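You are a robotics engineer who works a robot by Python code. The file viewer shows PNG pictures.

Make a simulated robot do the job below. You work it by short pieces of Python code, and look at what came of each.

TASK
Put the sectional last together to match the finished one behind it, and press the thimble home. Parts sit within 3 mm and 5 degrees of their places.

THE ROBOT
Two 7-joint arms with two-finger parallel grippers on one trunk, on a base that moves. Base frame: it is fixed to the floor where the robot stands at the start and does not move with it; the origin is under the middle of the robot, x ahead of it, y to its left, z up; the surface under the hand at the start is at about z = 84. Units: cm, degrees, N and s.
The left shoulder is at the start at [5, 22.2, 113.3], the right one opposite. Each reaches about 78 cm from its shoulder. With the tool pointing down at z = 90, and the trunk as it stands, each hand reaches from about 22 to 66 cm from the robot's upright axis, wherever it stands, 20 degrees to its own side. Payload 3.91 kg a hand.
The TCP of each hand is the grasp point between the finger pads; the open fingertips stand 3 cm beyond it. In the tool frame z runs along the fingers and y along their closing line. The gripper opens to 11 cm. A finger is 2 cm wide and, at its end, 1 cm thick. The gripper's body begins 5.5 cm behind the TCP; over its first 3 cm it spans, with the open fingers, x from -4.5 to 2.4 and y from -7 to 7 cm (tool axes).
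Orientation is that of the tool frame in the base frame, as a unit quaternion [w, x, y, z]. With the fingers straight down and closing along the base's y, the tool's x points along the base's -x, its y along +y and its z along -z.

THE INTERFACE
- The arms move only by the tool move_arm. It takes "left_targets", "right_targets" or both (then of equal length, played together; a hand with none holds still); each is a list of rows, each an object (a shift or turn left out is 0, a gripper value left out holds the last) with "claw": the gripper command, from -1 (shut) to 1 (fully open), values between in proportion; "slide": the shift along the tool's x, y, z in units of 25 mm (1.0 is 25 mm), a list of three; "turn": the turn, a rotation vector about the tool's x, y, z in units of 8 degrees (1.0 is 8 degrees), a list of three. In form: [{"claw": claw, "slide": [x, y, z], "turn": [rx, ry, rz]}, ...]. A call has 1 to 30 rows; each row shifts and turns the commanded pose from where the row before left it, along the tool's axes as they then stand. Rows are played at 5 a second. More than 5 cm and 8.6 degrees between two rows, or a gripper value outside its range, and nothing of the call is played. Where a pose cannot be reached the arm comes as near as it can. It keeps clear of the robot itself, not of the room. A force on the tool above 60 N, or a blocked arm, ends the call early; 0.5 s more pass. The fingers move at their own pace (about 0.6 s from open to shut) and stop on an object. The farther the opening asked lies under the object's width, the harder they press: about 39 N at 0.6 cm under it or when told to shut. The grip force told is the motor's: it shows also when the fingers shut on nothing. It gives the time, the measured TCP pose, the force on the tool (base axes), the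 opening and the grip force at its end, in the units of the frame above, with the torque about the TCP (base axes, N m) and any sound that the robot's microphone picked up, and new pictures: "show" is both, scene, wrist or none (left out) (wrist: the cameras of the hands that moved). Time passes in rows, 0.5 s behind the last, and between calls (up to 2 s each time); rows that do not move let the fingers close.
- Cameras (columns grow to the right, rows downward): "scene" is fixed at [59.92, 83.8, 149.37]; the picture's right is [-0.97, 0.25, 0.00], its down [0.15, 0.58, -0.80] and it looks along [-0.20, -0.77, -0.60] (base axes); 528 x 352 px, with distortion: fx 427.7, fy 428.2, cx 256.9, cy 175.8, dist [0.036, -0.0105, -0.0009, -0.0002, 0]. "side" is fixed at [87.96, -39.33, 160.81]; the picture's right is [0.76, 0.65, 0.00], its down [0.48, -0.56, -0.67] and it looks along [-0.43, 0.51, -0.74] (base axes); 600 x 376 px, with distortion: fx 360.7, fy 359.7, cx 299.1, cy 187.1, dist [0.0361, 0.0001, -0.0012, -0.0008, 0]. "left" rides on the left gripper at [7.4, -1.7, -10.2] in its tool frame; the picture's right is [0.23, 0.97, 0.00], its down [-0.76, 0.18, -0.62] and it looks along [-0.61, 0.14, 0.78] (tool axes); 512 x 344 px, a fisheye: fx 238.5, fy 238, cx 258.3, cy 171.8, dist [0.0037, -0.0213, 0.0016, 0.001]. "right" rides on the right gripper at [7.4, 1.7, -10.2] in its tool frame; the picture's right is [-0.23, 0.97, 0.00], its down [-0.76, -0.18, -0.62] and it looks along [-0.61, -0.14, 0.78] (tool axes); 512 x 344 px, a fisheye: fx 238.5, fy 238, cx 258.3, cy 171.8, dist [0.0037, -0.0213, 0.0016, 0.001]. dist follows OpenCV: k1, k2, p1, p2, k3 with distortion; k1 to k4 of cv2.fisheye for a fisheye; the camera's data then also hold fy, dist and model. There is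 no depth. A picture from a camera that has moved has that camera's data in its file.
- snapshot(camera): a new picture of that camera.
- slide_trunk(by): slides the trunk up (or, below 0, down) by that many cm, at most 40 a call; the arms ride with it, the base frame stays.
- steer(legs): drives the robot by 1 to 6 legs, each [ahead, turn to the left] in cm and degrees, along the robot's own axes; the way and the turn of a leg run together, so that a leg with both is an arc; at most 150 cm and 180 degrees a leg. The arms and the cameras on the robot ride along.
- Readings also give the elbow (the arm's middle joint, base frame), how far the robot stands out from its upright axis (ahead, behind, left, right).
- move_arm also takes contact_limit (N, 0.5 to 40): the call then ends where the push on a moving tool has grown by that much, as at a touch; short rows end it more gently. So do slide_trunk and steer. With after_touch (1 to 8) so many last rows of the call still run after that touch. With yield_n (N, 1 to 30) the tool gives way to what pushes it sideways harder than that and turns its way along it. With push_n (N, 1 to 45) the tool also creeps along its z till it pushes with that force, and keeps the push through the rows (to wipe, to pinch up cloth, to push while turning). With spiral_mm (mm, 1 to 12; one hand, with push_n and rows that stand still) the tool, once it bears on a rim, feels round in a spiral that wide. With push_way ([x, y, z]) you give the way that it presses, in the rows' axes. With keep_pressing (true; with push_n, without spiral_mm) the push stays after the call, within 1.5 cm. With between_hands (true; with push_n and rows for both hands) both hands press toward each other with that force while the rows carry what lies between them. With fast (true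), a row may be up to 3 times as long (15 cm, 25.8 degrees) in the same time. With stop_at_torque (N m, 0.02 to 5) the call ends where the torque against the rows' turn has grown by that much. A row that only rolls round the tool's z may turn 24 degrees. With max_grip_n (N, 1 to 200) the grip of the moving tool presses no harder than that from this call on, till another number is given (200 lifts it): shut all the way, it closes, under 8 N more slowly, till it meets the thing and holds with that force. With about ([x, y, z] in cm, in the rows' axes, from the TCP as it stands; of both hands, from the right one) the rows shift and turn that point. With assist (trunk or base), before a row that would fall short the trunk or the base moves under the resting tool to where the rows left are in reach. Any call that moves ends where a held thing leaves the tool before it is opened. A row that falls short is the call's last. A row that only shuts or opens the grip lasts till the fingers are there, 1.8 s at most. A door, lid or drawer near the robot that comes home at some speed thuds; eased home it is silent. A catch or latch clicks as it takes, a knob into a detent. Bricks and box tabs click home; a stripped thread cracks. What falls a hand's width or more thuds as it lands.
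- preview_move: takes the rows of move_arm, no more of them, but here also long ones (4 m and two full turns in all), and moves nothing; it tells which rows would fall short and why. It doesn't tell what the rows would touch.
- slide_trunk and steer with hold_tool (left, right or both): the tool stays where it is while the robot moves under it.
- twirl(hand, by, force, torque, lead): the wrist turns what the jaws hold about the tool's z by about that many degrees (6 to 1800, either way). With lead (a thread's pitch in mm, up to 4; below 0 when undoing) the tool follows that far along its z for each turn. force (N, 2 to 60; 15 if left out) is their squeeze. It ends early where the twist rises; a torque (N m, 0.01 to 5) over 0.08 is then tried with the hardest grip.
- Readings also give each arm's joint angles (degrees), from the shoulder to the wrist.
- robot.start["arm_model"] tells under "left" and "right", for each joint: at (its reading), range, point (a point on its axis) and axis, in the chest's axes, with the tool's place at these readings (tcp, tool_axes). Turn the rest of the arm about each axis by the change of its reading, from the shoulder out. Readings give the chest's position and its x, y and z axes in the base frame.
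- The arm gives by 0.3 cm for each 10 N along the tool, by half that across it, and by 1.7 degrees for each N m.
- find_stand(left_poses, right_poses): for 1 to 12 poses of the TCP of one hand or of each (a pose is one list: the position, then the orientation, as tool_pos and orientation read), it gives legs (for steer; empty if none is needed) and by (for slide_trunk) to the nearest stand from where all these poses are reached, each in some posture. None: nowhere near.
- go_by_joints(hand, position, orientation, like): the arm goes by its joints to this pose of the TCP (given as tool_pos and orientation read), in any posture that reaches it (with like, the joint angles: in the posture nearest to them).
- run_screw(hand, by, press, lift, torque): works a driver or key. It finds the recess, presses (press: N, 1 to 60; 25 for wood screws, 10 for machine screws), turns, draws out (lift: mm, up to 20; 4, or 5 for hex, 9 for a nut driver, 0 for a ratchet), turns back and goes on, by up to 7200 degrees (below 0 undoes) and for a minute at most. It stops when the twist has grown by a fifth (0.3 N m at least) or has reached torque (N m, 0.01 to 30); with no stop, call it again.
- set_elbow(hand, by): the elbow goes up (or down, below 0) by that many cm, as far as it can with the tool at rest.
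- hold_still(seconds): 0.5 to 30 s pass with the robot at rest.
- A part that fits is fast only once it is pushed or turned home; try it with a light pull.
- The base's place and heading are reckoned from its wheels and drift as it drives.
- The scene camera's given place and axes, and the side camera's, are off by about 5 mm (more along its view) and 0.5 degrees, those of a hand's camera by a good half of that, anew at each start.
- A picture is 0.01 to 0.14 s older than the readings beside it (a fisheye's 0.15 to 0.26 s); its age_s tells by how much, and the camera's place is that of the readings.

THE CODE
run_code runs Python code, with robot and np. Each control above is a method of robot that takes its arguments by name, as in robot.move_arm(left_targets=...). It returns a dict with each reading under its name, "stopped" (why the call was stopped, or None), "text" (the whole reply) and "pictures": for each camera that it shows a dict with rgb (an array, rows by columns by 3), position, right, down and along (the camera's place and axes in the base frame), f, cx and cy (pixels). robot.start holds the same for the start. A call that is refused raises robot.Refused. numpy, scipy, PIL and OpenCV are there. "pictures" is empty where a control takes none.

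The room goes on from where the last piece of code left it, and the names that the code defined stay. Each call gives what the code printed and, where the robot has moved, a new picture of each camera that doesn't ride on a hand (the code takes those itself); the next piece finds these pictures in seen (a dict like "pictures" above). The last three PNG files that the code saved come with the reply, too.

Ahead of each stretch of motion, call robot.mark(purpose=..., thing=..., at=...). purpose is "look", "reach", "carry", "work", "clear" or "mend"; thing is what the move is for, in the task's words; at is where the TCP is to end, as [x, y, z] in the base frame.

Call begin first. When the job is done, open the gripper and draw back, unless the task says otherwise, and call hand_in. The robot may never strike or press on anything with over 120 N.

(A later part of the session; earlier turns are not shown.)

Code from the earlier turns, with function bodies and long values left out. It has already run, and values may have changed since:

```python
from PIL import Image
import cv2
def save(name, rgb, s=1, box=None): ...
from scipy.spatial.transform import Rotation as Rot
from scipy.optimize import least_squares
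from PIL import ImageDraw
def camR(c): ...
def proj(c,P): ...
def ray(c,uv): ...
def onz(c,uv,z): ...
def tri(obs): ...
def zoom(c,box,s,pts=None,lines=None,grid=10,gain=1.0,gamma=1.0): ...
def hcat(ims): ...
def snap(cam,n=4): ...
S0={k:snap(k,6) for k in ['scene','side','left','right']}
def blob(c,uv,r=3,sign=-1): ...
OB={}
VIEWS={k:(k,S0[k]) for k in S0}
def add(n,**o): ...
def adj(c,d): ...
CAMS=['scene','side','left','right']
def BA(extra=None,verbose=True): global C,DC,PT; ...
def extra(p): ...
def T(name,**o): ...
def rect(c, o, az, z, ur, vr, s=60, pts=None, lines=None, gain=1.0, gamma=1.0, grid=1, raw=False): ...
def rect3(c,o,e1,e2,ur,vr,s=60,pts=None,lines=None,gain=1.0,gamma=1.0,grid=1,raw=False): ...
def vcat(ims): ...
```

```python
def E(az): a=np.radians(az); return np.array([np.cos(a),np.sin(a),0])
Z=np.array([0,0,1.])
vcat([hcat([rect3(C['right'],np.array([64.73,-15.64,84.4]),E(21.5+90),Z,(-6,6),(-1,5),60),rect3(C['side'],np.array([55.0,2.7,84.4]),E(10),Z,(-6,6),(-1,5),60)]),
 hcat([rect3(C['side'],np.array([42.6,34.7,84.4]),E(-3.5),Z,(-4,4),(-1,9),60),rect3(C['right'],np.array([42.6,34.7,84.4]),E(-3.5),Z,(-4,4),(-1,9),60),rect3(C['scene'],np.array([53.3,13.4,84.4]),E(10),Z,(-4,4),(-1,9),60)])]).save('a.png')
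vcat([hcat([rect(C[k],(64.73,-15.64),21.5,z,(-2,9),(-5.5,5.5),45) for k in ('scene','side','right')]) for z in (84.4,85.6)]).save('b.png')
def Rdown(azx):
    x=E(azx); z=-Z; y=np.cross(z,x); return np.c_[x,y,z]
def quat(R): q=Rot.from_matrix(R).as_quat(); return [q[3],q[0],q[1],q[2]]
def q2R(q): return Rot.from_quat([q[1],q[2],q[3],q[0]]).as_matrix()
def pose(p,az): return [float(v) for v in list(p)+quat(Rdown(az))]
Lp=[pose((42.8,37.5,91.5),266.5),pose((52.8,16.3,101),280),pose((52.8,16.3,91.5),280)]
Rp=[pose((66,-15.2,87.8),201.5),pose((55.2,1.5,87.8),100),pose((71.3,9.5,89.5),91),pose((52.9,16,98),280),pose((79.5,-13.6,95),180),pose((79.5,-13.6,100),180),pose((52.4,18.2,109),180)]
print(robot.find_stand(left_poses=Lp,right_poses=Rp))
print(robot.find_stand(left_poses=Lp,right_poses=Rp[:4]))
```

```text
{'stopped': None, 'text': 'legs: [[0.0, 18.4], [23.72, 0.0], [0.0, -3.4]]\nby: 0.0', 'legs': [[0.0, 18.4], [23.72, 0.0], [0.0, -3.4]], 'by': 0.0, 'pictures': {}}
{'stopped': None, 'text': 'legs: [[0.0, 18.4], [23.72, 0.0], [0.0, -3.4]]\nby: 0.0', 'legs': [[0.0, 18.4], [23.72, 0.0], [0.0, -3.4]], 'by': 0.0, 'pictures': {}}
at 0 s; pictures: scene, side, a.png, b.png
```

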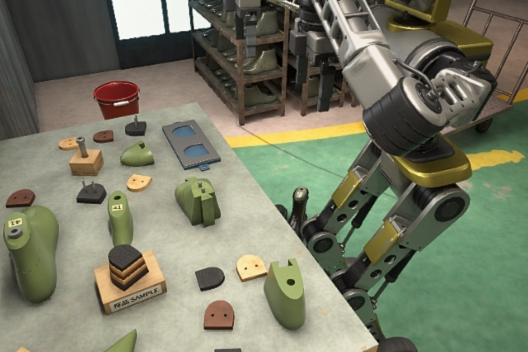

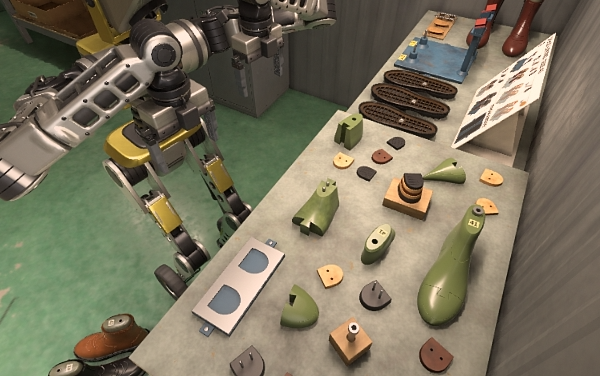

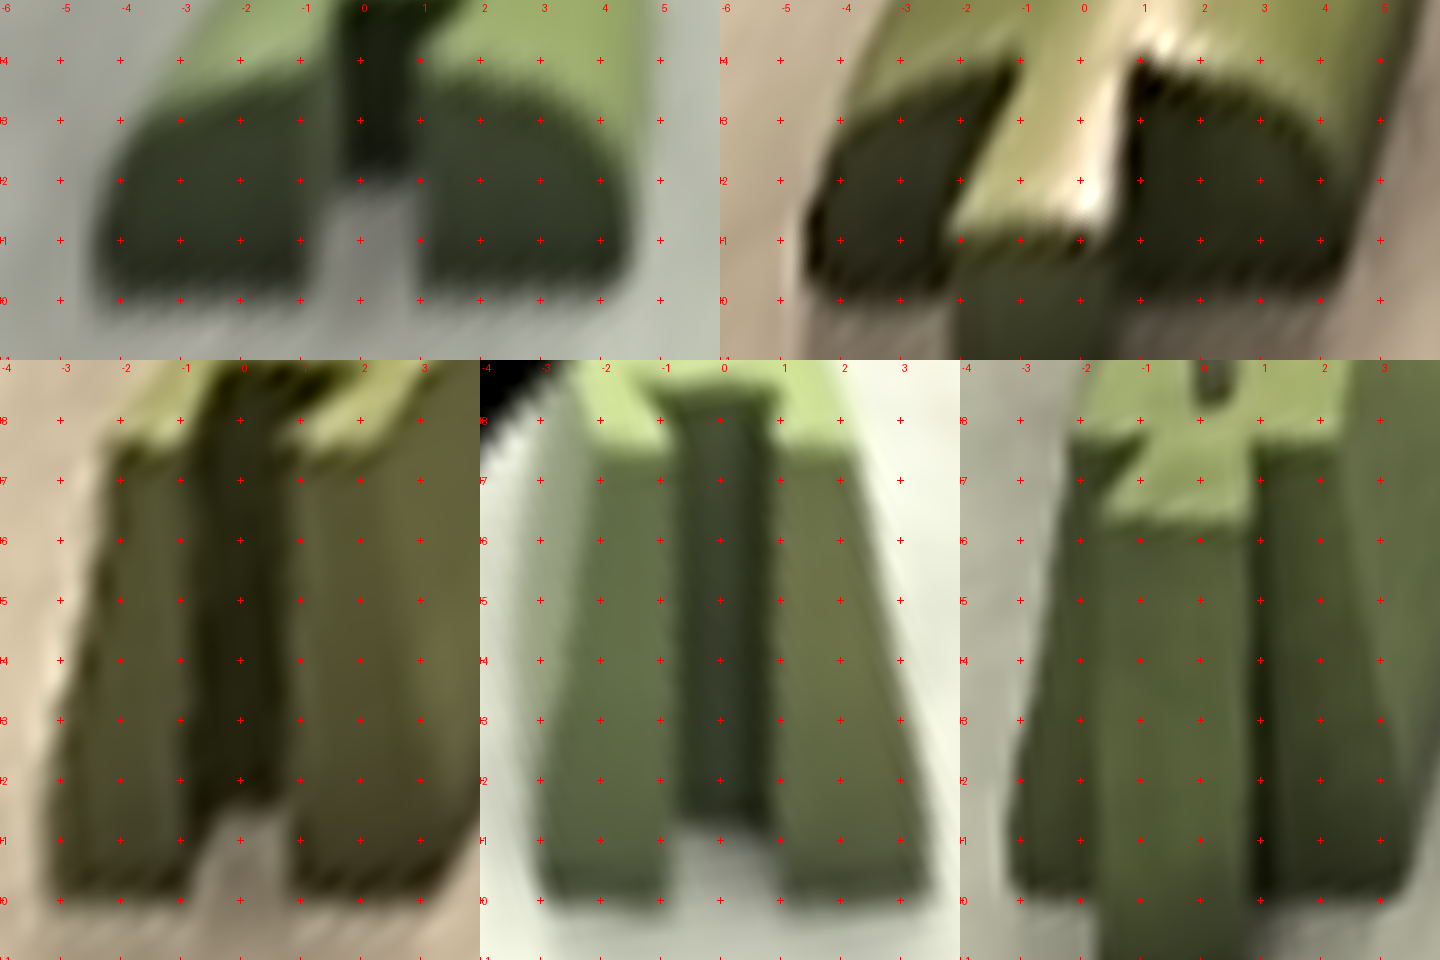

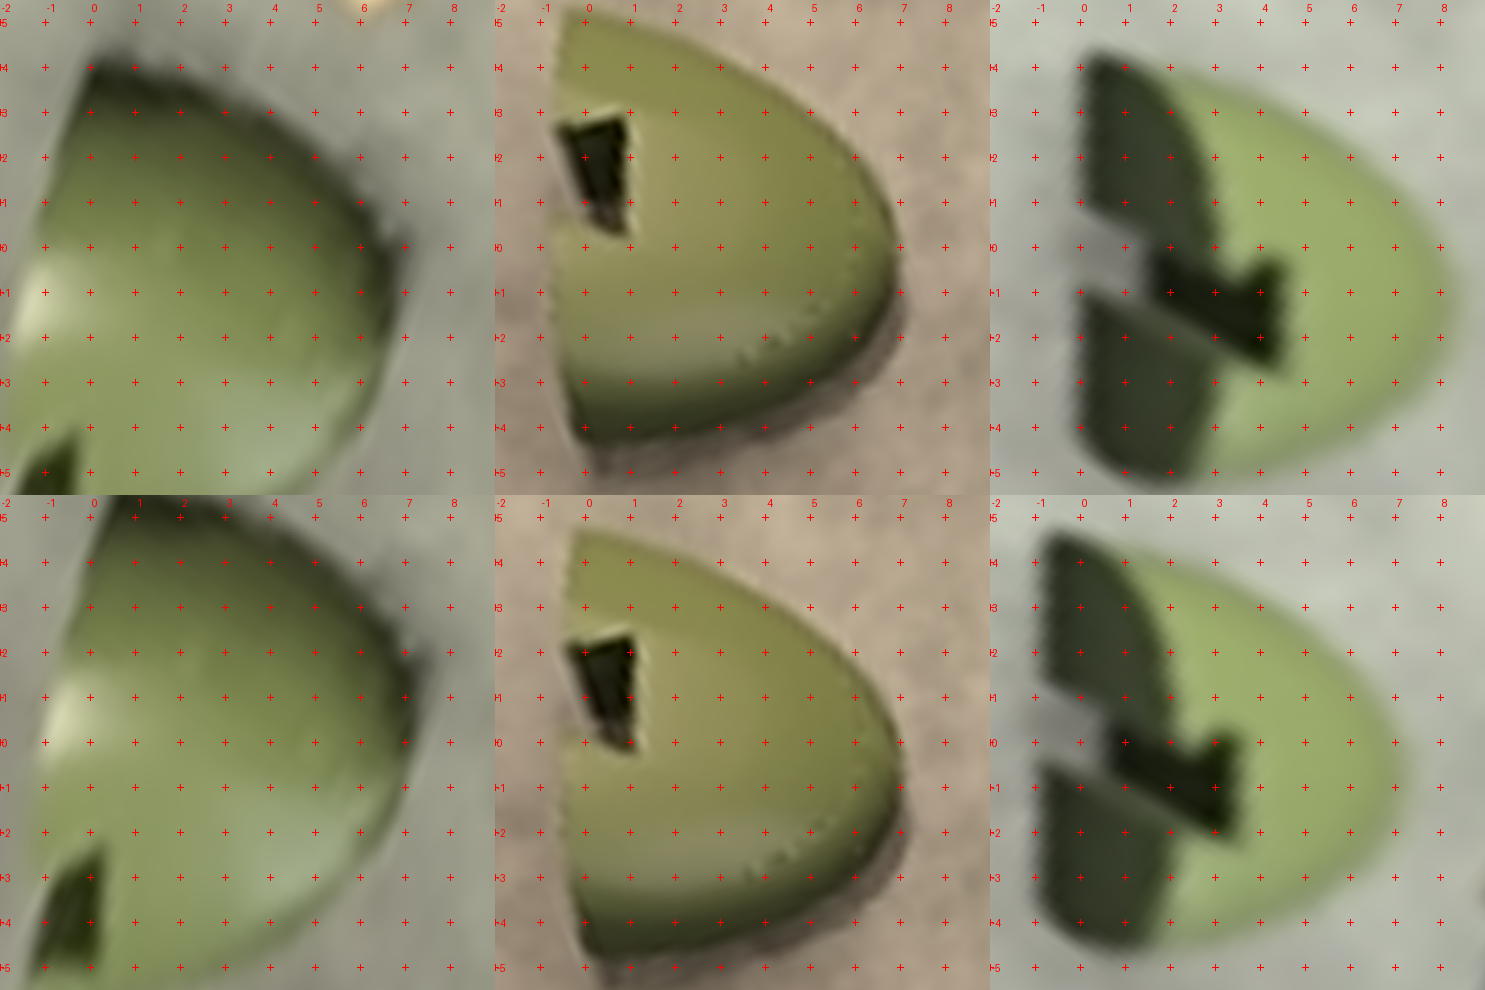

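```python
AM=robot.start['arm_model']
def fk(h,q,allp=False):
    m=AM[h]; R=np.eye(3); t=np.zeros(3); ps=[]
    for i in range(7):
        a=np.array(m['axis'][i]);a=a/np.linalg.norm(a);p=np.array(m['point'][i])
        ps.append(R@p+t)
        Ri=Rot.from_rotvec(a*np.radians(q[i]-m['at'][i])).as_matrix()
        t=R@(p-Ri@p)+t; R=R@Ri
    P=R@np.array(m['tcp'])+t; Rt=R@np.array(m['tool_axes']).T
    return (P,Rt,ps) if allp else (P,Rt)
def ik(h,p,R,q0,base=(0,0,0),cz=113.3,marg=3):
    Rb=Rot.from_euler('z',base[2],degrees=True).as_matrix()
    pl=Rb.T@(np.array(p)-[base[0],base[1],cz]); Rl=Rb.T@R
    rg=np.array(AM[h]['range']); lo=rg[:,0]+marg; hi=rg[:,1]-marg
    def f(q):
        P,Rt=fk(h,q); return np.r_[P-pl,20*Rot.from_matrix(Rt@Rl.T).as_rotvec(),0.0005*(q-q0)]
    s=least_squares(f,np.clip(q0,lo+.01,hi-.01),bounds=(lo,hi))
    return s.x,np.linalg.norm(s.fun[:6])
for base in [(14,0,0),(17,0,0),(19,0,0),(17,1.5,10),(20,1.7,10)]:
    print('base',base)
    for h,PP in(('left',Lp),('right',Rp)):
        for ps in PP:
            best=None
            for j7 in(-100,0,100):
                q0=np.array(AM[h]['at']); q0[0]=70; q0[6]=j7
                q,e=ik(h,ps[:3],q2R(ps[3:]),q0,base)
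                if best is None or e<best[1]-1e-3: best=(q,e)
            print('  ',h,np.round(ps[:3],1),best[0].round(),round(best[1],2))
hcat([zoom(S0['scene'],(220,0,528,352),3,grid=20),zoom(S0['side'],(60,0,340,320),3,grid=20)]).save('a.png')
```

```text
base (14, 0, 0)
   left [42.8 37.5 91.5] [ 65.  96. -73. 130. -93.  83. -59.] 0.0
   left [ 52.8  16.3 101. ] [ 79.  43. -64. 115. -89. 110. -10.] 0.0
   left [52.8 16.3 91.5] [  64.   43.  -64.  116. -104.  104.  -13.] 0.0
   right [ 66.  -15.2  87.8] [  77.   30.  -81.   78. -102.   90. -154.] 0.0
   right [55.2  1.5 87.8] [  68.   11.  -76.   91. -111.   99.  -24.] 0.0
   right [71.3  9.5 89.5] [ 85. -20. -90.  22. -94.  82. -49.] 2.26
   right [52.9 16.  98. ] [  83.  -17.  -74.   66. -103.  104.  161.] 0.0
   right [ 79.5 -13.6  95. ] [  92.   -4. -103.    8.  -77.   86. -168.] 1.75
   right [ 79.5 -13.6 100. ] [  96.   -4. -103.    8.  -76.   91. -168.] 1.94
   right [ 52.4  18.2 109. ] [ 114.  -20.  -90.   56.  -67.   94. -103.] 0.69
base (17, 0, 0)
   left [42.8 37.5 91.5] [ 67. 102. -77. 135. -93.  80. -59.] 0.0
   left [ 52.8  16.3 101. ] [ 79.  45. -63. 122. -87. 110.  -4.] 0.0
   left [52.8 16.3 91.5] [  61.   45.  -63.  123. -104.  105.   -9.] 0.0
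   right [ 66.  -15.2  87.8] [  75.   33.  -80.   88. -103.   91. -149.] 0.0
   right [55.2  1.5 87.8] [  66.   11.  -75.   98. -113.  102.  -19.] 0.0
   right [71.3  9.5 89.5] [ 84. -20. -90.  25. -94.  85. -45.] 0.59
   right [52.9 16.  98. ] [  80.  -17.  -72.   74. -106.  107.  167.] 0.0
   right [ 79.5 -13.6  95. ] [  90.    3.  -86.   24.  -93.   91. -159.] 0.0
   right [ 79.5 -13.6 100. ] [  95.    1.  -86.   19.  -92.   96. -162.] 0.0
   right [ 52.4  18.2 109. ] [116. -20. -90.  61. -65.  94. -98.] 0.16
base (19, 0, 0)
   left [42.8 37.5 91.5] [ 69. 106. -79. 139. -93.  79. -60.] 0.0
   left [ 52.8  16.3 101. ] [ 79.  46. -63. 126. -85. 110.  -1.] 0.0
   left [52.8 16.3 91.5] [  60.   46.  -63.  127. -104.  106.   -6.] 0.0
   right [ 66.  -15.2  87.8] [  73.   36.  -79.   93. -103.   92. -145.] 0.0
   right [55.2  1.5 87.8] [  64.   12.  -75.  103. -113.  104.  -15.] 0.0
   right [71.3  9.5 89.5] [ 83. -17. -87.  34. -98.  88. -40.] 0.0
   right [52.9 16.  98. ] [ 110.  -16. -102.   78.  -67.   77.  169.] 0.0
   right [ 79.5 -13.6  95. ] [  88.   11.  -83.   42.  -96.   93. -150.] 0.0
   right [ 79.5 -13.6 100. ] [  93.   11.  -82.   40.  -94.   98. -151.] 0.0
   right [ 52.4  18.2 109. ] [112. -20. -84.  65. -71.  97. -93.] 0.0
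base (17, 1.5, 10)
   left [42.8 37.5 91.5] [ 61.  81. -66. 130. -96.  90. -55.] 0.0
   left [ 52.8  16.3 101. ] [ 82.  29. -68. 112. -90. 110.  -9.] 0.0
   left [52.8 16.3 91.5] [  66.   29.  -68.  113. -106.  106.  -13.] 0.0
   right [ 66.  -15.2  87.8] [  70.   52.  -75.   99. -103.   91. -145.] 0.0
   right [55.2  1.5 87.8] [  61.   26.  -70.  110. -113.  104.  -13.] 0.0
   right [71.3  9.5 89.5] [  80.    3.  -81.   53. -103.   91.  -32.] 0.0
   right [52.9 16.  98. ] [ 120.   -4. -115.   88.  -57.   67.  169.] 0.0
   right [ 79.5 -13.6  95. ] [  86.   30.  -80.   54.  -97.   95. -147.] 0.0
   right [ 79.5 -13.6 100. ] [  91.   29.  -79.   52.  -96.  100. -147.] 0.0
   right [ 52.4  18.2 109. ] [ 99.  -7. -71.  77. -85. 109. -84.] 0.0
base (20, 1.7, 10)
   left [42.8 37.5 91.5] [ 62.  87. -69. 136. -96.  87. -54.] 0.0
   left [ 52.8  16.3 101. ] [ 82.  30. -67. 118. -88. 110.  -3.] 0.0
   left [52.8 16.3 91.5] [  64.   30.  -67.  120. -106.  108.   -8.] 0.0
   right [ 66.  -15.2  87.8] [  68.   55.  -74.  107. -103.   91. -141.] 0.0
   right [55.2  1.5 87.8] [  59.   26.  -70.  116. -114.  106.   -8.] 0.0
   right [71.3  9.5 89.5] [  78.    7.  -79.   65. -105.   93.  -25.] 0.0
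   right [52.9 16.  98. ] [ 128.   -8. -120.   94.  -48.   59.  169.] 0.0
   right [ 79.5 -13.6  95. ] [  84.   36.  -77.   67.  -98.   97. -140.] 0.0
   right [ 79.5 -13.6 100. ] [  89.   35.  -76.   66.  -97.  102. -140.] 0.0
   right [ 52.4  18.2 109. ] [ 98.  -7. -70.  82. -84. 109. -78.] 0.0
at 0 s; pictures: a.png
```

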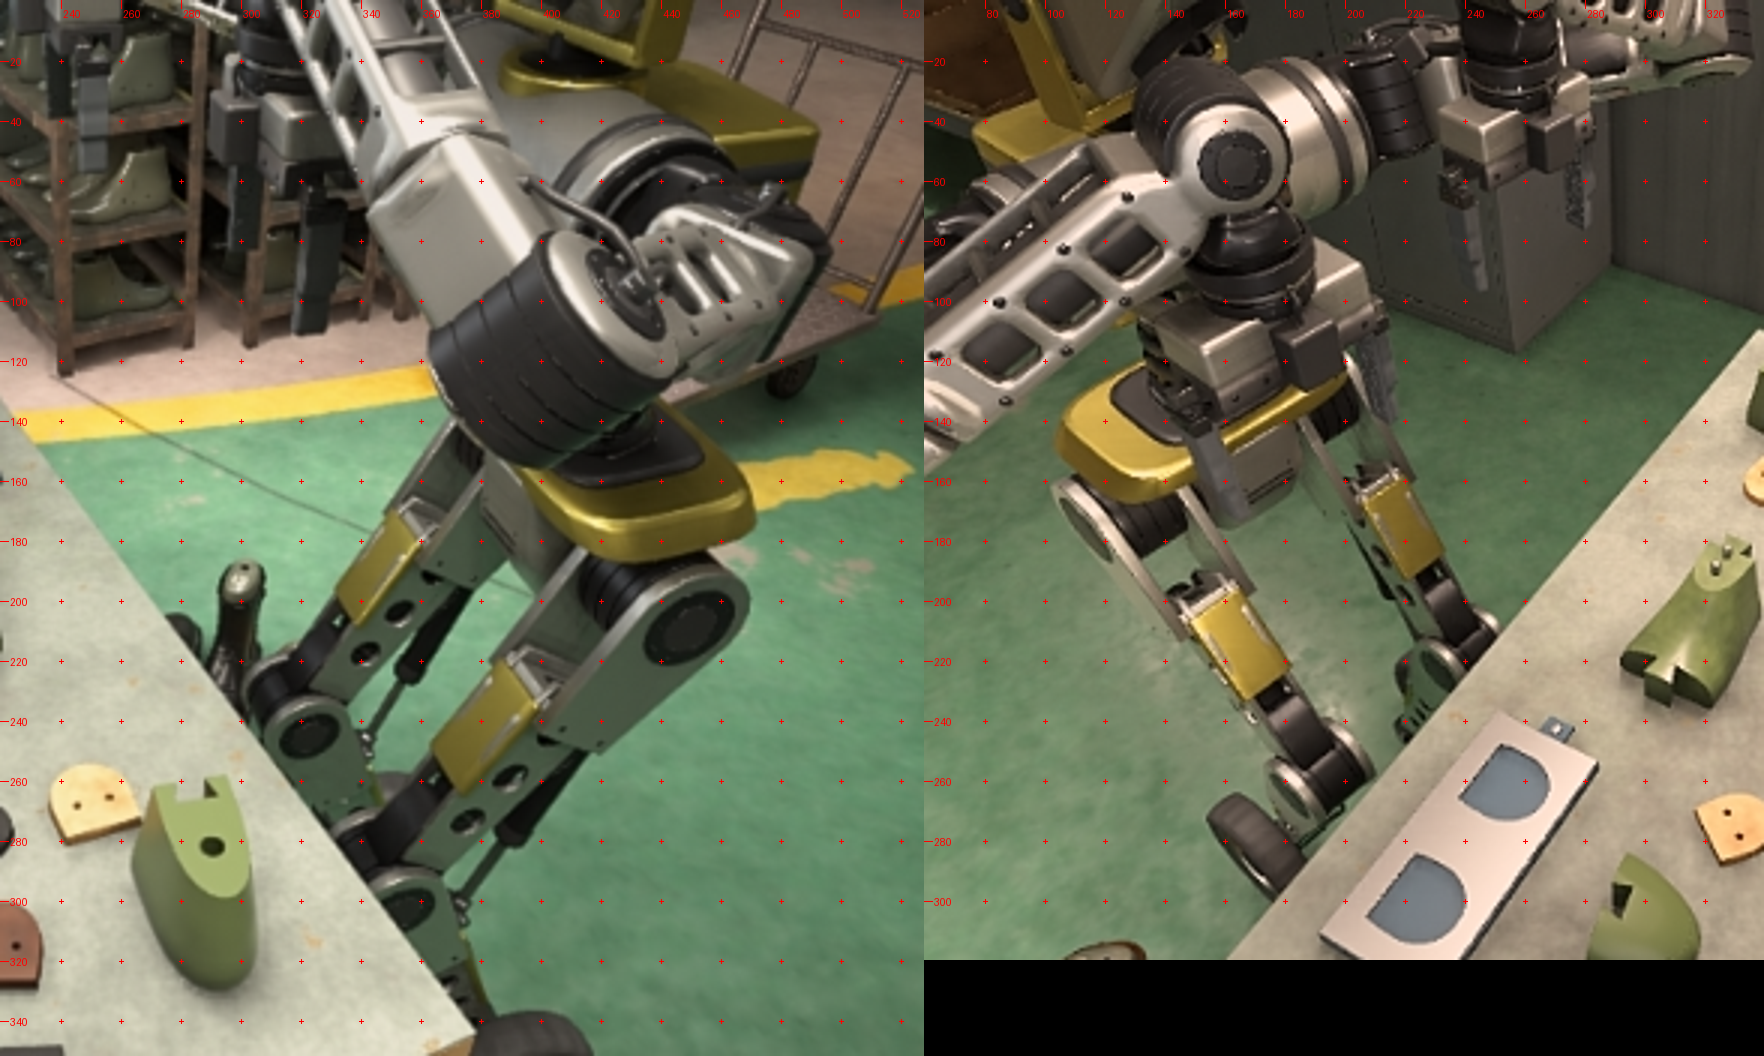

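```python
def ony(c,uv,y):
    v=ray(c,np.array(uv,float)); return c['position']+v*(y-c['position'][1])/v[1]
for y in(10,14,18): print('hip plate front L',ony(C['scene'],(412,175),y).round(1),' R',ony(C['side'],(135,160),-y).round(1),'knee L',ony(C['scene'],(355,302),y).round(1),'knee R',ony(C['side'],(183,262),-y).round(1))
print('wheel R',onz(C['side'],np.array([165,275.]),20).round(1),'wheel L',onz(C['scene'],np.array([395,340.]),22).round(1))
for uv in[(317,50),(333,53),(154,49)]: print('foot',onz(C['left'],np.array(uv,float),0).round(1))
for uv in[(367,12),(216,64)]: print('foot',onz(C['right'],np.array(uv,float),0).round(1))
for uv in[(30,104),(200,84),(420,106)]: print('edge',onz(C['left'],np.array(uv,float),84.4).round(1))
zoom(S0['left'],(0,20,512,130),3,grid=20,gamma=0.5).save('a.png')
zoom(S0['right'],(120,0,512,150),4,grid=20,gamma=0.5).save('b.png')
```

```text
hip plate front L [ 1.3 10.  85.1]  R [ -4.8 -10.   80.8] knee L [ 9.3 10.  37.1] knee R [ -4.6 -10.   18. ]
hip plate front L [ 4.5 14.  88.6]  R [  7.9 -14.   91.7] knee L [12.1 14.  43.3] knee R [  8.  -14.   37.3]
hip plate front L [ 7.7 18.  92.1]  R [ 20.5 -18.  102.5] knee L [14.8 18.  49.4] knee R [ 20.6 -18.   56.7]
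wheel R [ -4.  -19.2  20. ] wheel L [-3.9 16.8 22. ]
foot [35.7 45.9  0. ]
foot [34.5 54.7  0. ]
foot [ 52.1 -38.6   0. ]
foot [36.7 45.8  0. ]
foot [ 51.6 -38.7   0. ]
edge [ 47.4 -42.3  84.4]
edge [38.6  4.9 84.4]
edge [30.5 48.4 84.4]
at 0 s; pictures: a.png, b.png
```

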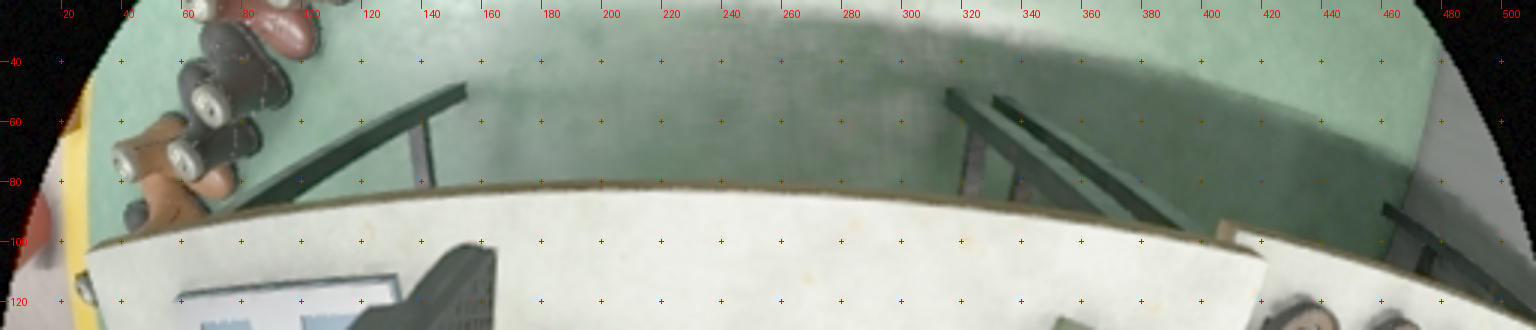

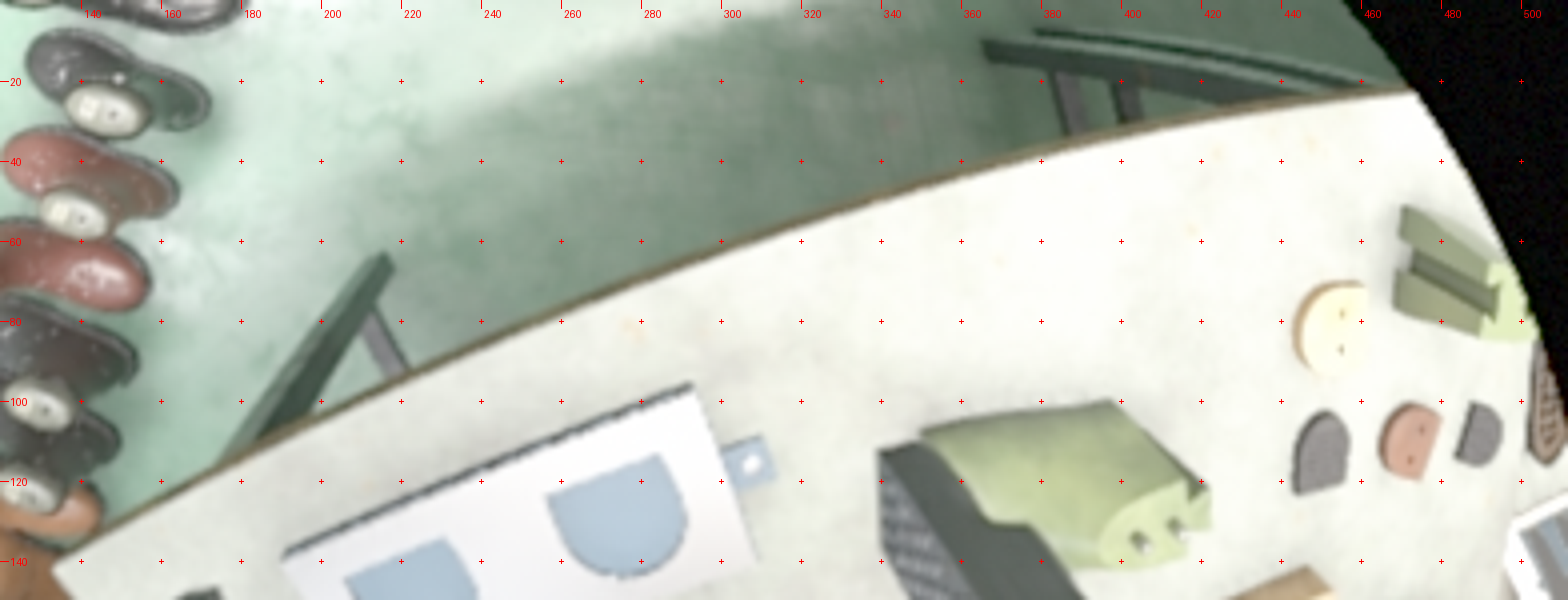

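```python
LAST=dict(robot.start)
def show(r):
    global LAST
    for k,v in r.items():
        if k not in('pictures','text'): LAST[k]=v
    print(r['text'])
robot.mark(purpose='reach',thing='round toe of the last',at=[66,-15.2,88])
r=robot.steer(legs=[[18,10]]); show(r)
S1={k:snap(k,4) for k in ['scene','side','left','right']}
save('a.png',S1['left']['rgb'],3);save('b.png',S1['right']['rgb'],3)
```

```text
time: 1.8
left_tool_pos: [46.59, 20.64, 114.69]
left_orientation: [0.0, -0.09, 0.996, -0.001]
left_ft_force: [-0.1, 0.7, -0.1]
left_torque: [0.01, 0.04, 0.01]
left_gripper_width: 11.01
left_finger_force: 0.1
left_joint angles: [105.1, 38.3, -63.5, 116.2, -61.1, 115.2, -92.4]
left_elbow: [39.17, 45.21, 120.46]
right_tool_pos: [58.05, -4.48, 114.8]
right_orientation: [0.0, -0.088, 0.996, 0.0]
right_ft_force: [0.1, -1.1, 0.5]
right_torque: [-0.04, -0.02, 0.04]
right_gripper_width: 10.98
right_finger_force: 0.2
right_joint angles: [106.5, 34.6, -70.1, 101.7, -68.9, 114.9, -105.7]
right_elbow: [53.33, -30.21, 121.39]
trunk travel left (down, up): [-37.5, 10.7]
robot x, y, heading: [18.54, 2.16, 10.0]
stands out: [42.6, 29.3, 46.1, 44.4]
chest position: [18.29, 1.66, 113.41]
chest axes: [[0.9842, 0.1771, -0.0003], [-0.1771, 0.9842, -0.0001], [0.0003, 0.0001, 1.0]]
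at 2 s; pictures: scene, side, a.png, b.png
```

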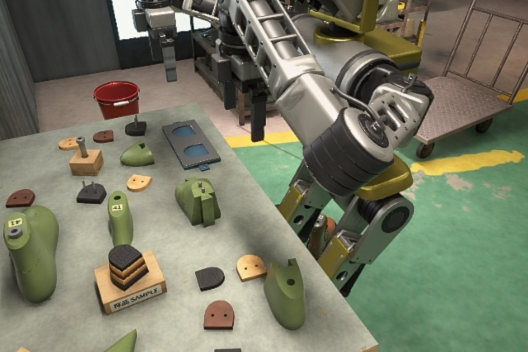

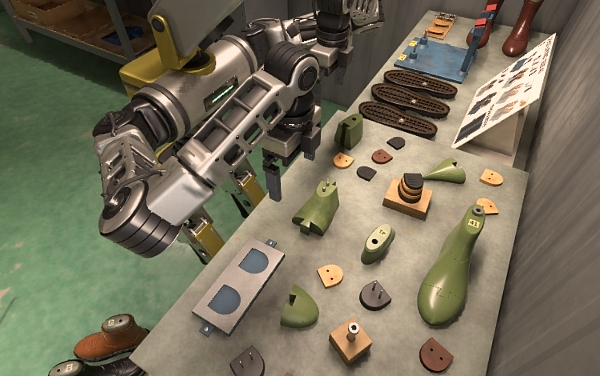

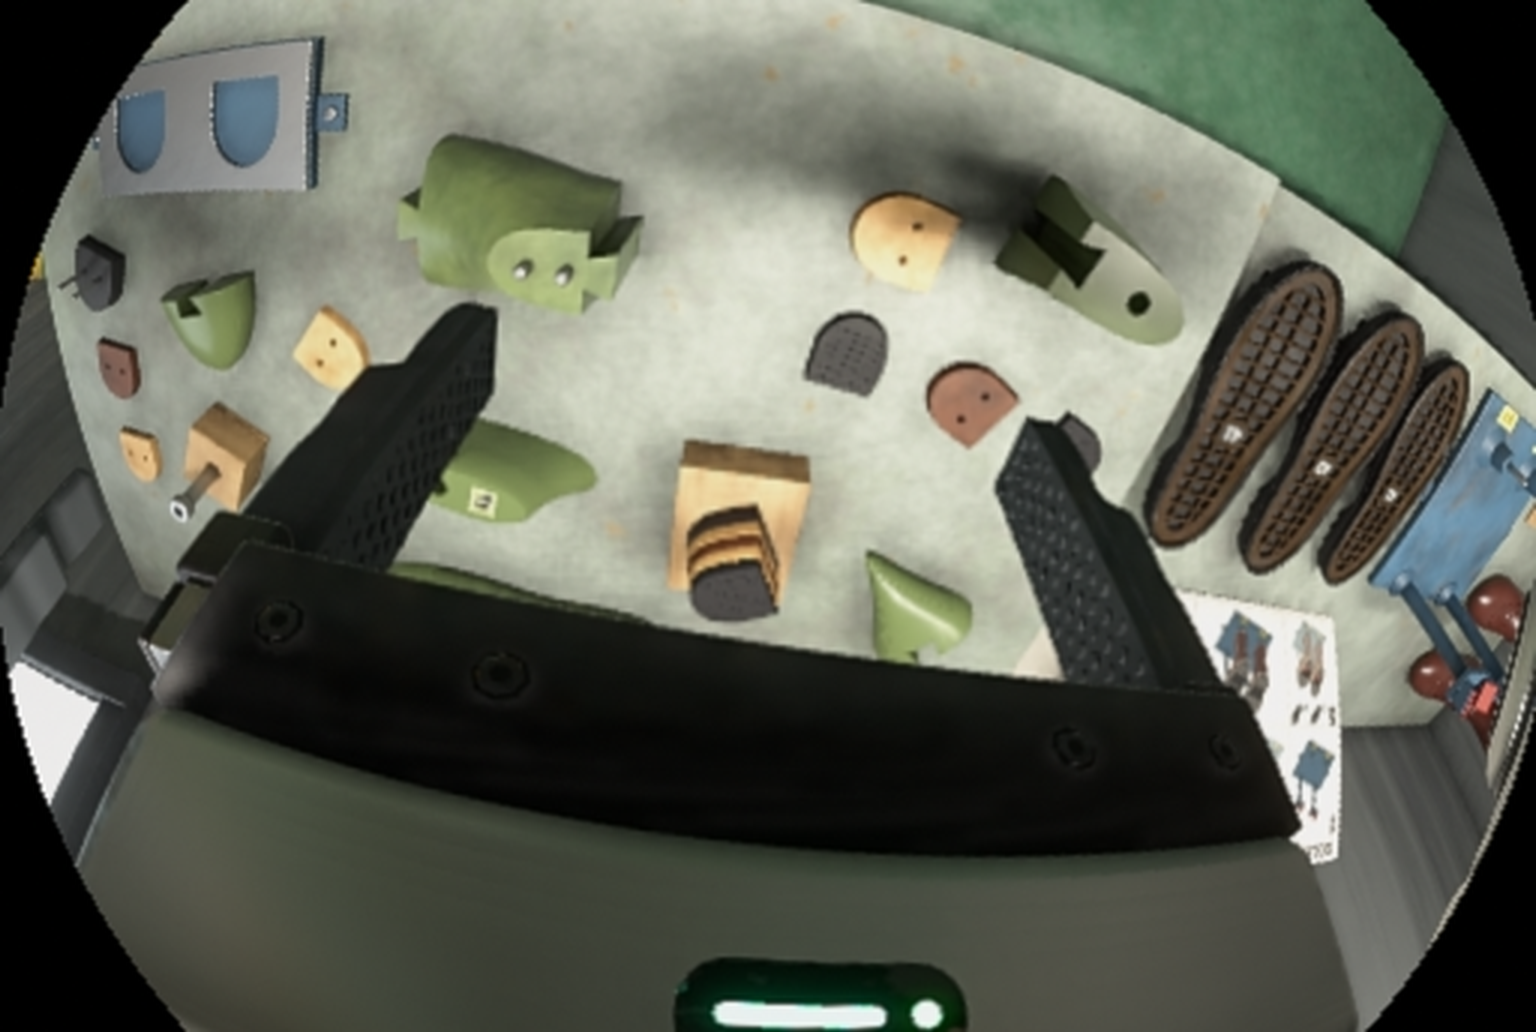

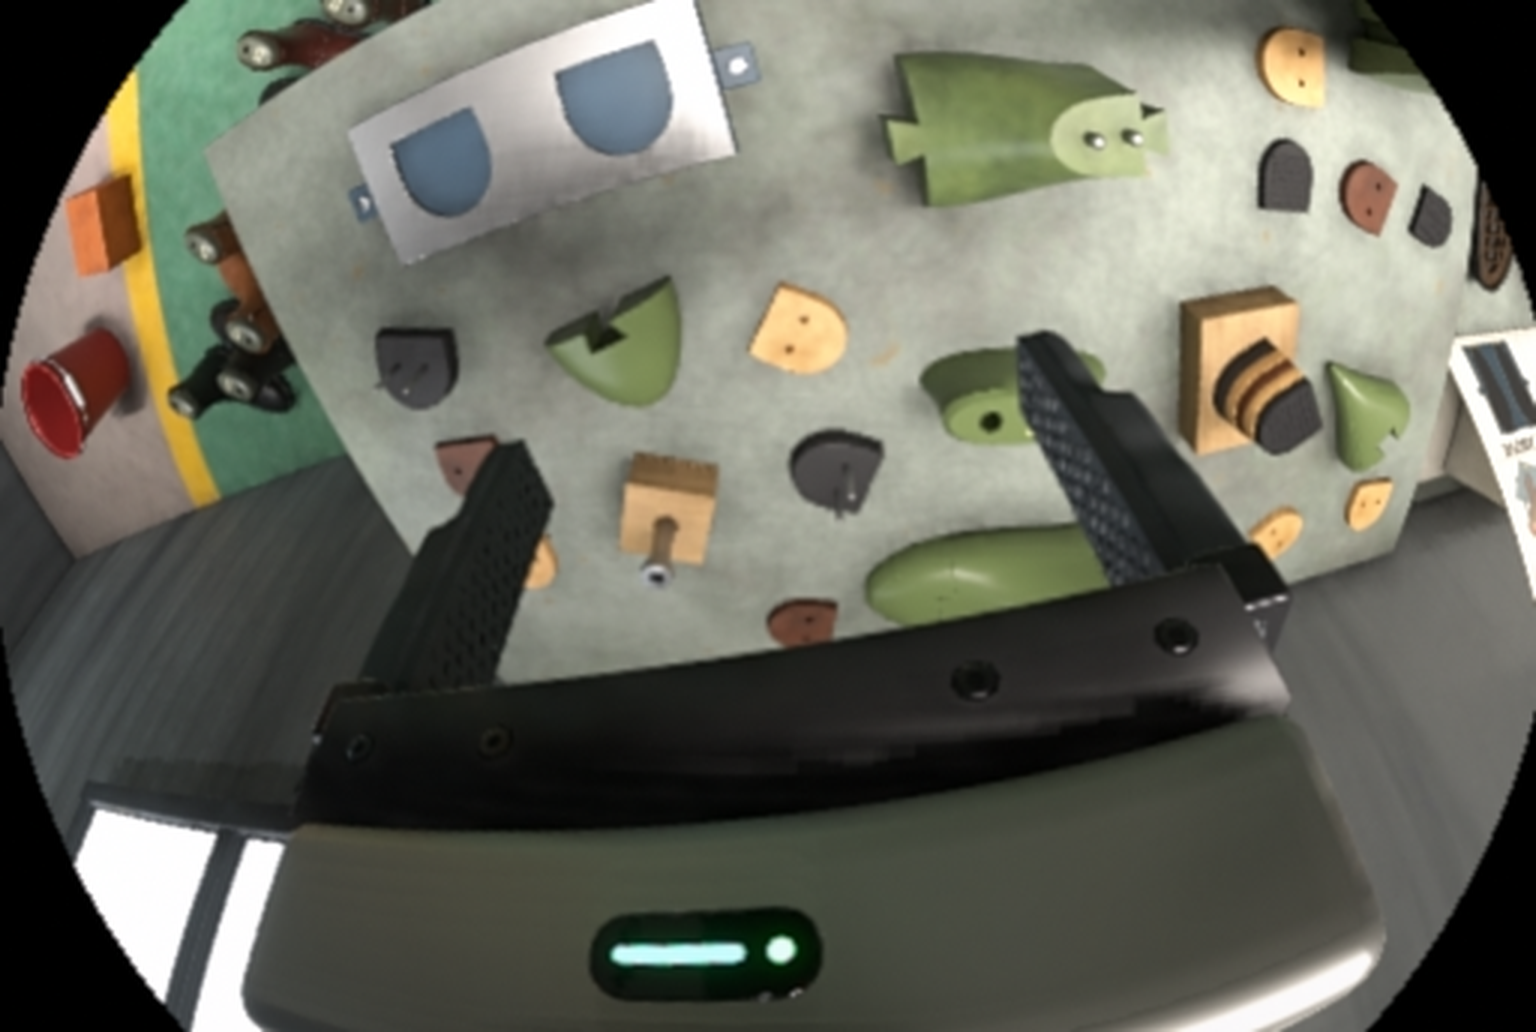

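```python
def toolpose(h,r=None):
    r=r or LAST
    return np.array(r[h+'_tool_pos']),q2R(r[h+'_orientation'])
for h in('left','right'):
    for r_,S in((robot.start,S0),(LAST,S1)):
        p,R=toolpose(h,r_); c=S[h]
        print(h,(R.T@(c['position']-p)).round(2),(camR(c)@R).round(4).tolist())
ims=[]
for h in('left','right'):
    c=adj(S1[h],DC[h]); pts=proj(c,[PT[n] for n in PT])
    for n,uv in zip(PT,pts):
        if 3<uv[0]<508 and 3<uv[1]<340 and n[:2] in('ta','br','he','co'):
            try: print(h,n,uv.round(1),blob(c,uv,3).round(1))
            except Exception as e: pass
    p,R=toolpose(h)
    for sy in(-1,1):
        L=[proj(S1[h],[p+R@np.array([x,sy*y,z]) for x,y,z in seg]) for seg in ([(1,5.5,-3),(1,5.5,3),(-1,5.5,3),(-1,5.5,-3)],[(1,5.5,3),(1,6.5,3),(1,6.5,0)])]
        m=L[0][1].astype(int)
        ims.append(zoom(c,(m[0]-35,m[1]-15,m[0]+35,m[1]+50),10,lines=L,gamma=0.55))
vcat([hcat(ims[:2]),hcat(ims[2:])]).save('a.png')
c=adj(S1['left'],DC['left']);zoom(c,(20,10,400,180),4,pts=proj(c,[PT[n] for n in PT]),grid=0).save('b.png')
c=adj(S1['right'],DC['right']);zoom(c,(100,0,480,220),4,pts=proj(c,[PT[n] for n in PT]),grid=0).save('c.png')
```

```text
left [  7.3   -1.87 -10.23] [[0.2302, 0.9732, -0.0005], [-0.7617, 0.1798, -0.6224], [-0.6056, 0.1437, 0.7826]]
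left [  7.29  -1.68 -10.26] [[0.228, 0.9736, -0.0006], [-0.7611, 0.1778, -0.6238], [-0.6073, 0.1427, 0.7816]]
right [  7.19   1.86 -10.44] [[-0.2263, 0.9742, -0.0004], [-0.7618, -0.1772, -0.6231], [-0.607, -0.1407, 0.7821]]
right [  7.46   1.61 -10.67] [[-0.2278, 0.9736, -0.0003], [-0.7618, -0.1784, -0.6226], [-0.6063, -0.1417, 0.7825]]
left tanA1 [304.   71.8] [305.5  74.9]
left tanA2 [299.1  83.2] [300.5  86.2]
left brA1 [326.8 129.1] [328.  131.8]
left brA2 [318.9 136.8] [319.8 139.3]
left tanB1 [108.8 110.5] [110.5 113.8]
left tanB2 [104.4 117.4] [106.2 120.6]
left heelhole [378.3  97.5] [379.1 100.8]
left conehole [143.1 158.5] [143.3 158.7]
left brB1 [106.4 199.2] [107.4 205.2]
left brB2 [106.9 194.5] [106.9 201.4]
right tanA1 [432.7  14.6] [434.3  15.3]
right tanA2 [432.8  25.1] [433.4  27.3]
right brA1 [458.9  59.8] [459.   61.8]
right brA2 [455.9  68.4] [455.9  70.2]
right tanB1 [265.9 103.7] [267.6 106.2]
right tanB2 [260.9 113.7] [262.7 116. ]
right heelhole [488.5  20.7] [487.7  20.9]
right conehole [328.5 138.1] [330.1 140.1]
right brB1 [267.1 211. ] [269.  216.7]
right brB2 [268.  205.1] [269.3 206.1]
at 2 s; pictures: a.png, b.png, c.png
```

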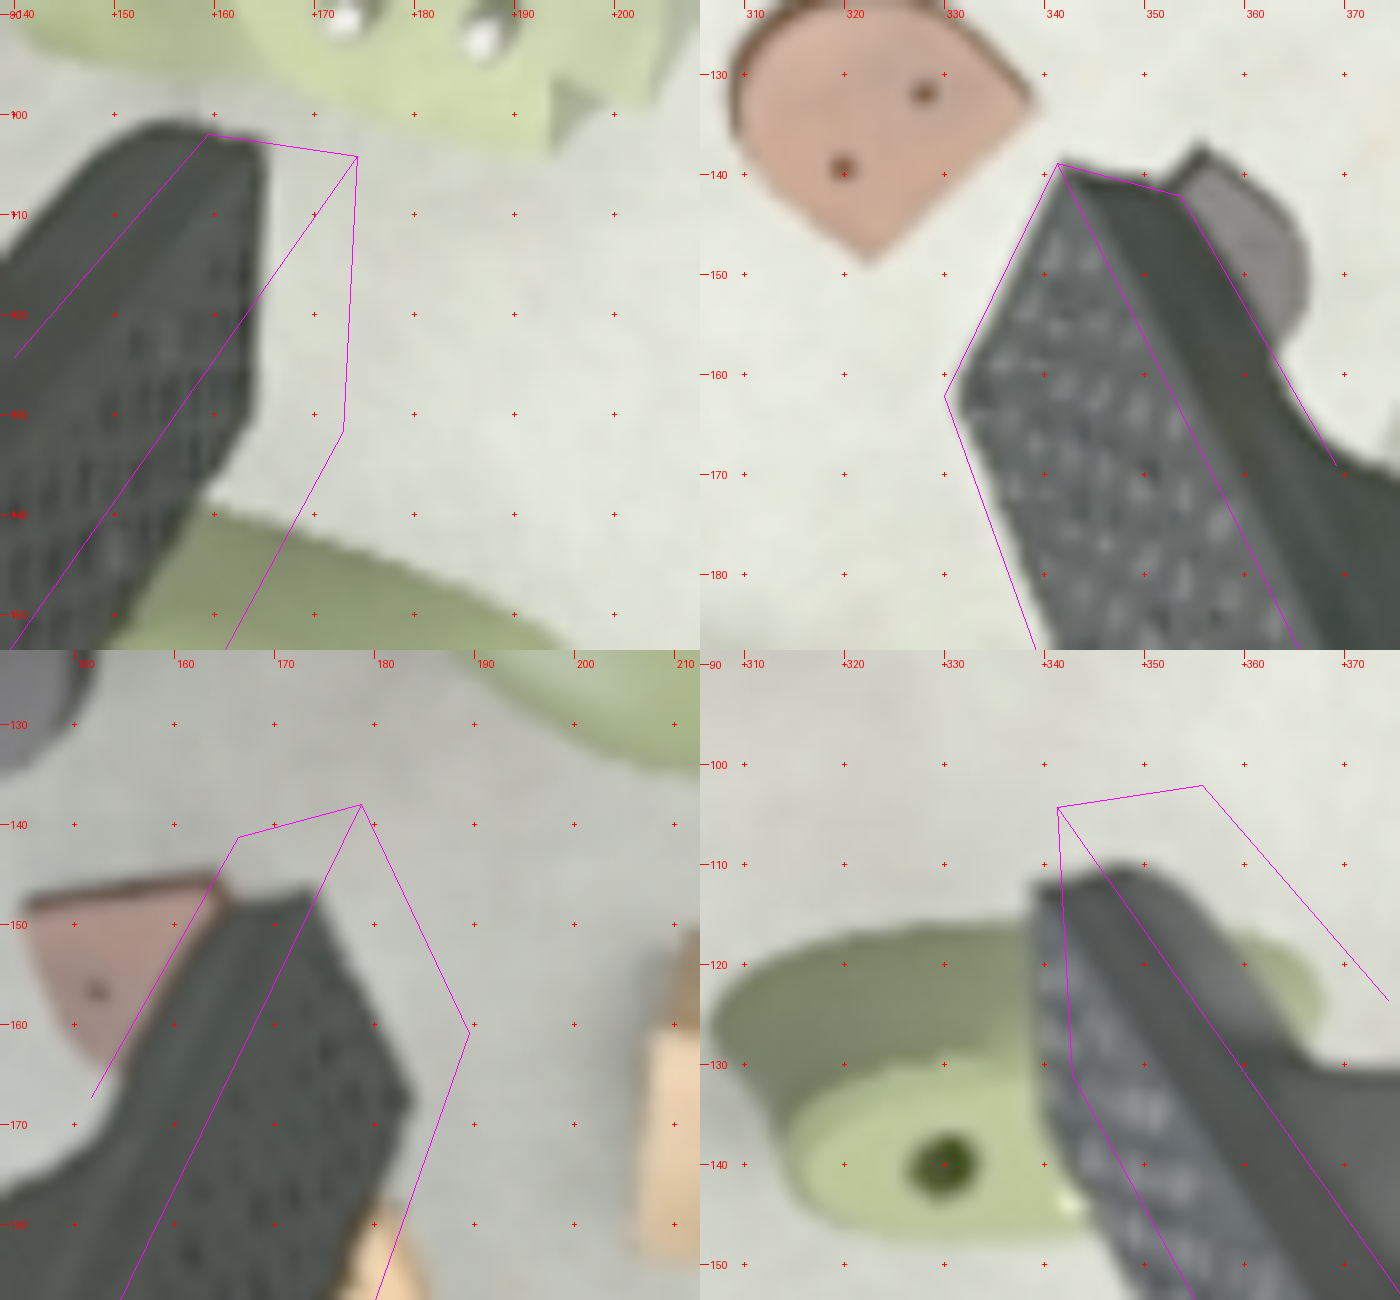

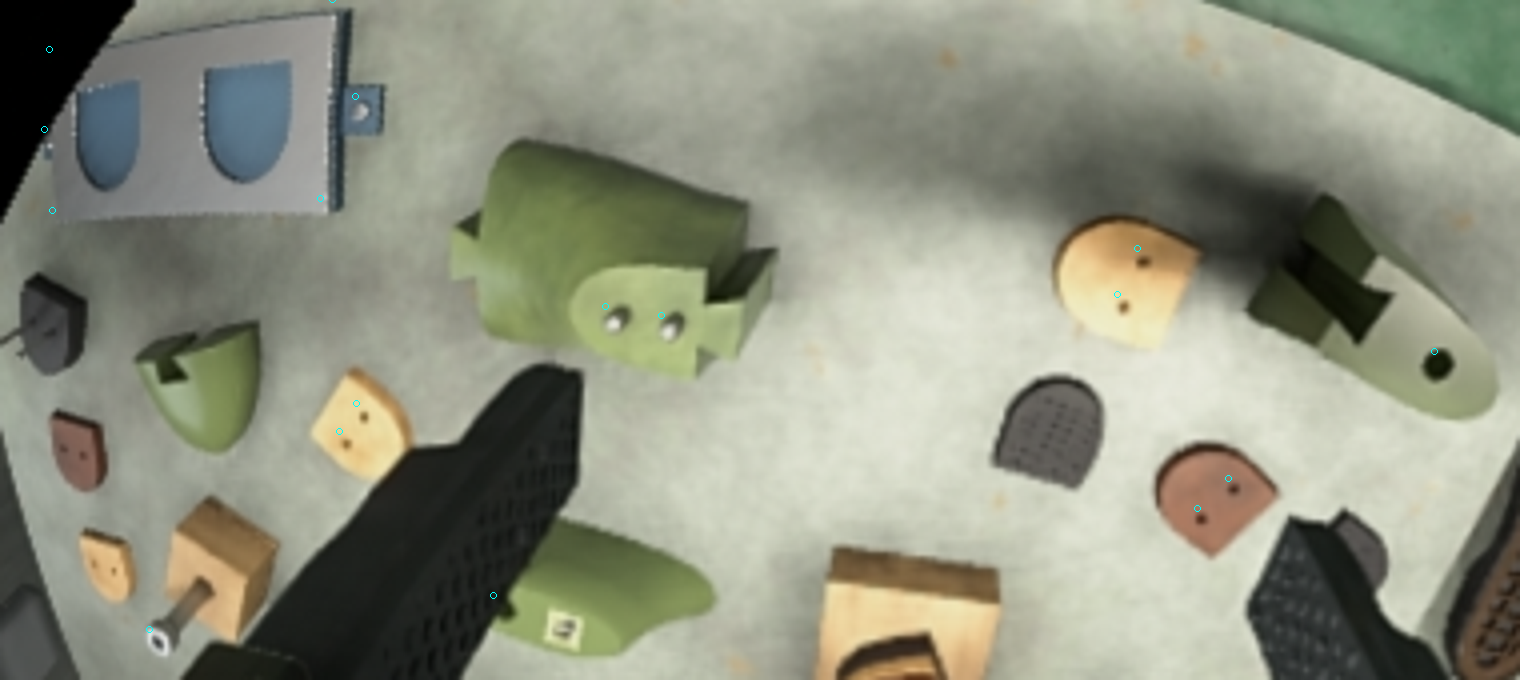

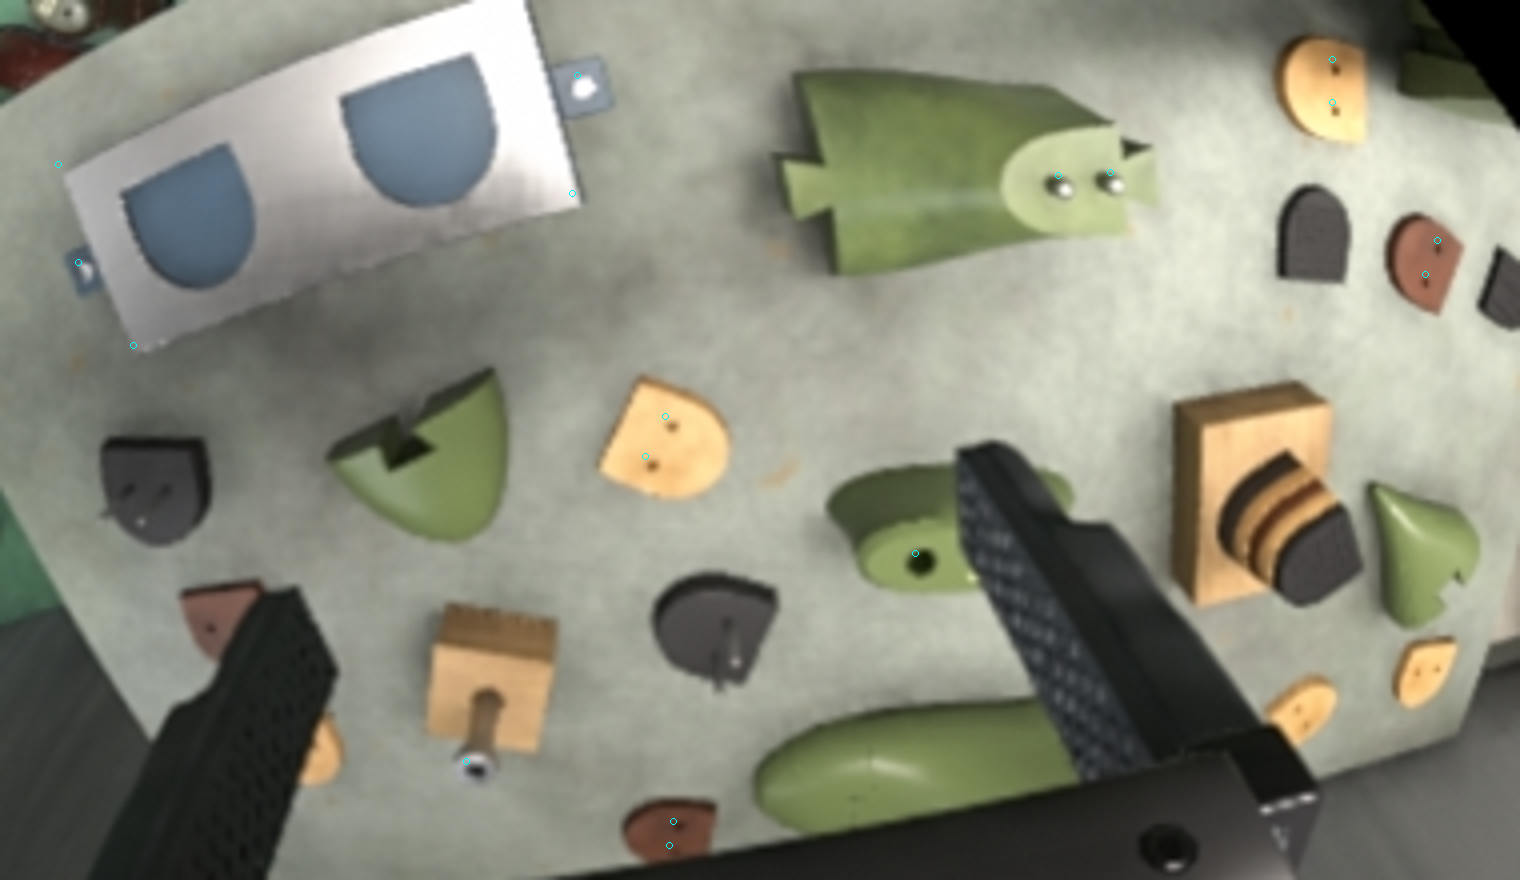

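```python
for S in(S0,S1):
    d=S['right']['position']-S['left']['position']; print(d,np.linalg.norm(d),(camR(S['left'])@d).round(3), Rot.from_matrix(camR(S['left'])@camR(S['right']).T).as_rotvec(degrees=True).round(3))
print(S1['scene']['position'],S1['side']['position'])
for h in('left','right'):
    print([robot.snapshot(camera=h)['pictures'][h]['position'] for i in range(2)])
hcat([zoom(S1['right'],(288,10,398,75),8),zoom(S1['right'],(175,86,235,140),10)]).save('a.png')
hcat([zoom(S1['left'],(128,40,220,110),9),zoom(S1['left'],(328,54,400,120),10)]).save('b.png')
hcat([zoom(S1['right'],(200,146,246,200),11),zoom(S1['left'],(50,130,96,180),11),zoom(S1['right'],(300,110,372,152),8)]).save('c.png')
```

```text
[  6.8  -23.24   0.56] 24.22088355118368 [-24.183   1.321   0.377] [ -0.062 -16.419  20.797]
[ 10.7  -21.9    0.52] 24.37971287771864 [-24.35    1.148   0.289] [  0.059 -16.489  20.844]
[ 59.92  83.8  149.37] [ 87.96 -39.33 160.81]
[array([ 39.72,  17.7 , 124.95]), array([ 39.72,  17.7 , 124.95])]
[array([ 50.42,  -4.2 , 125.47]), array([ 50.42,  -4.2 , 125.47])]
at 2 s; pictures: a.png, b.png, c.png
```

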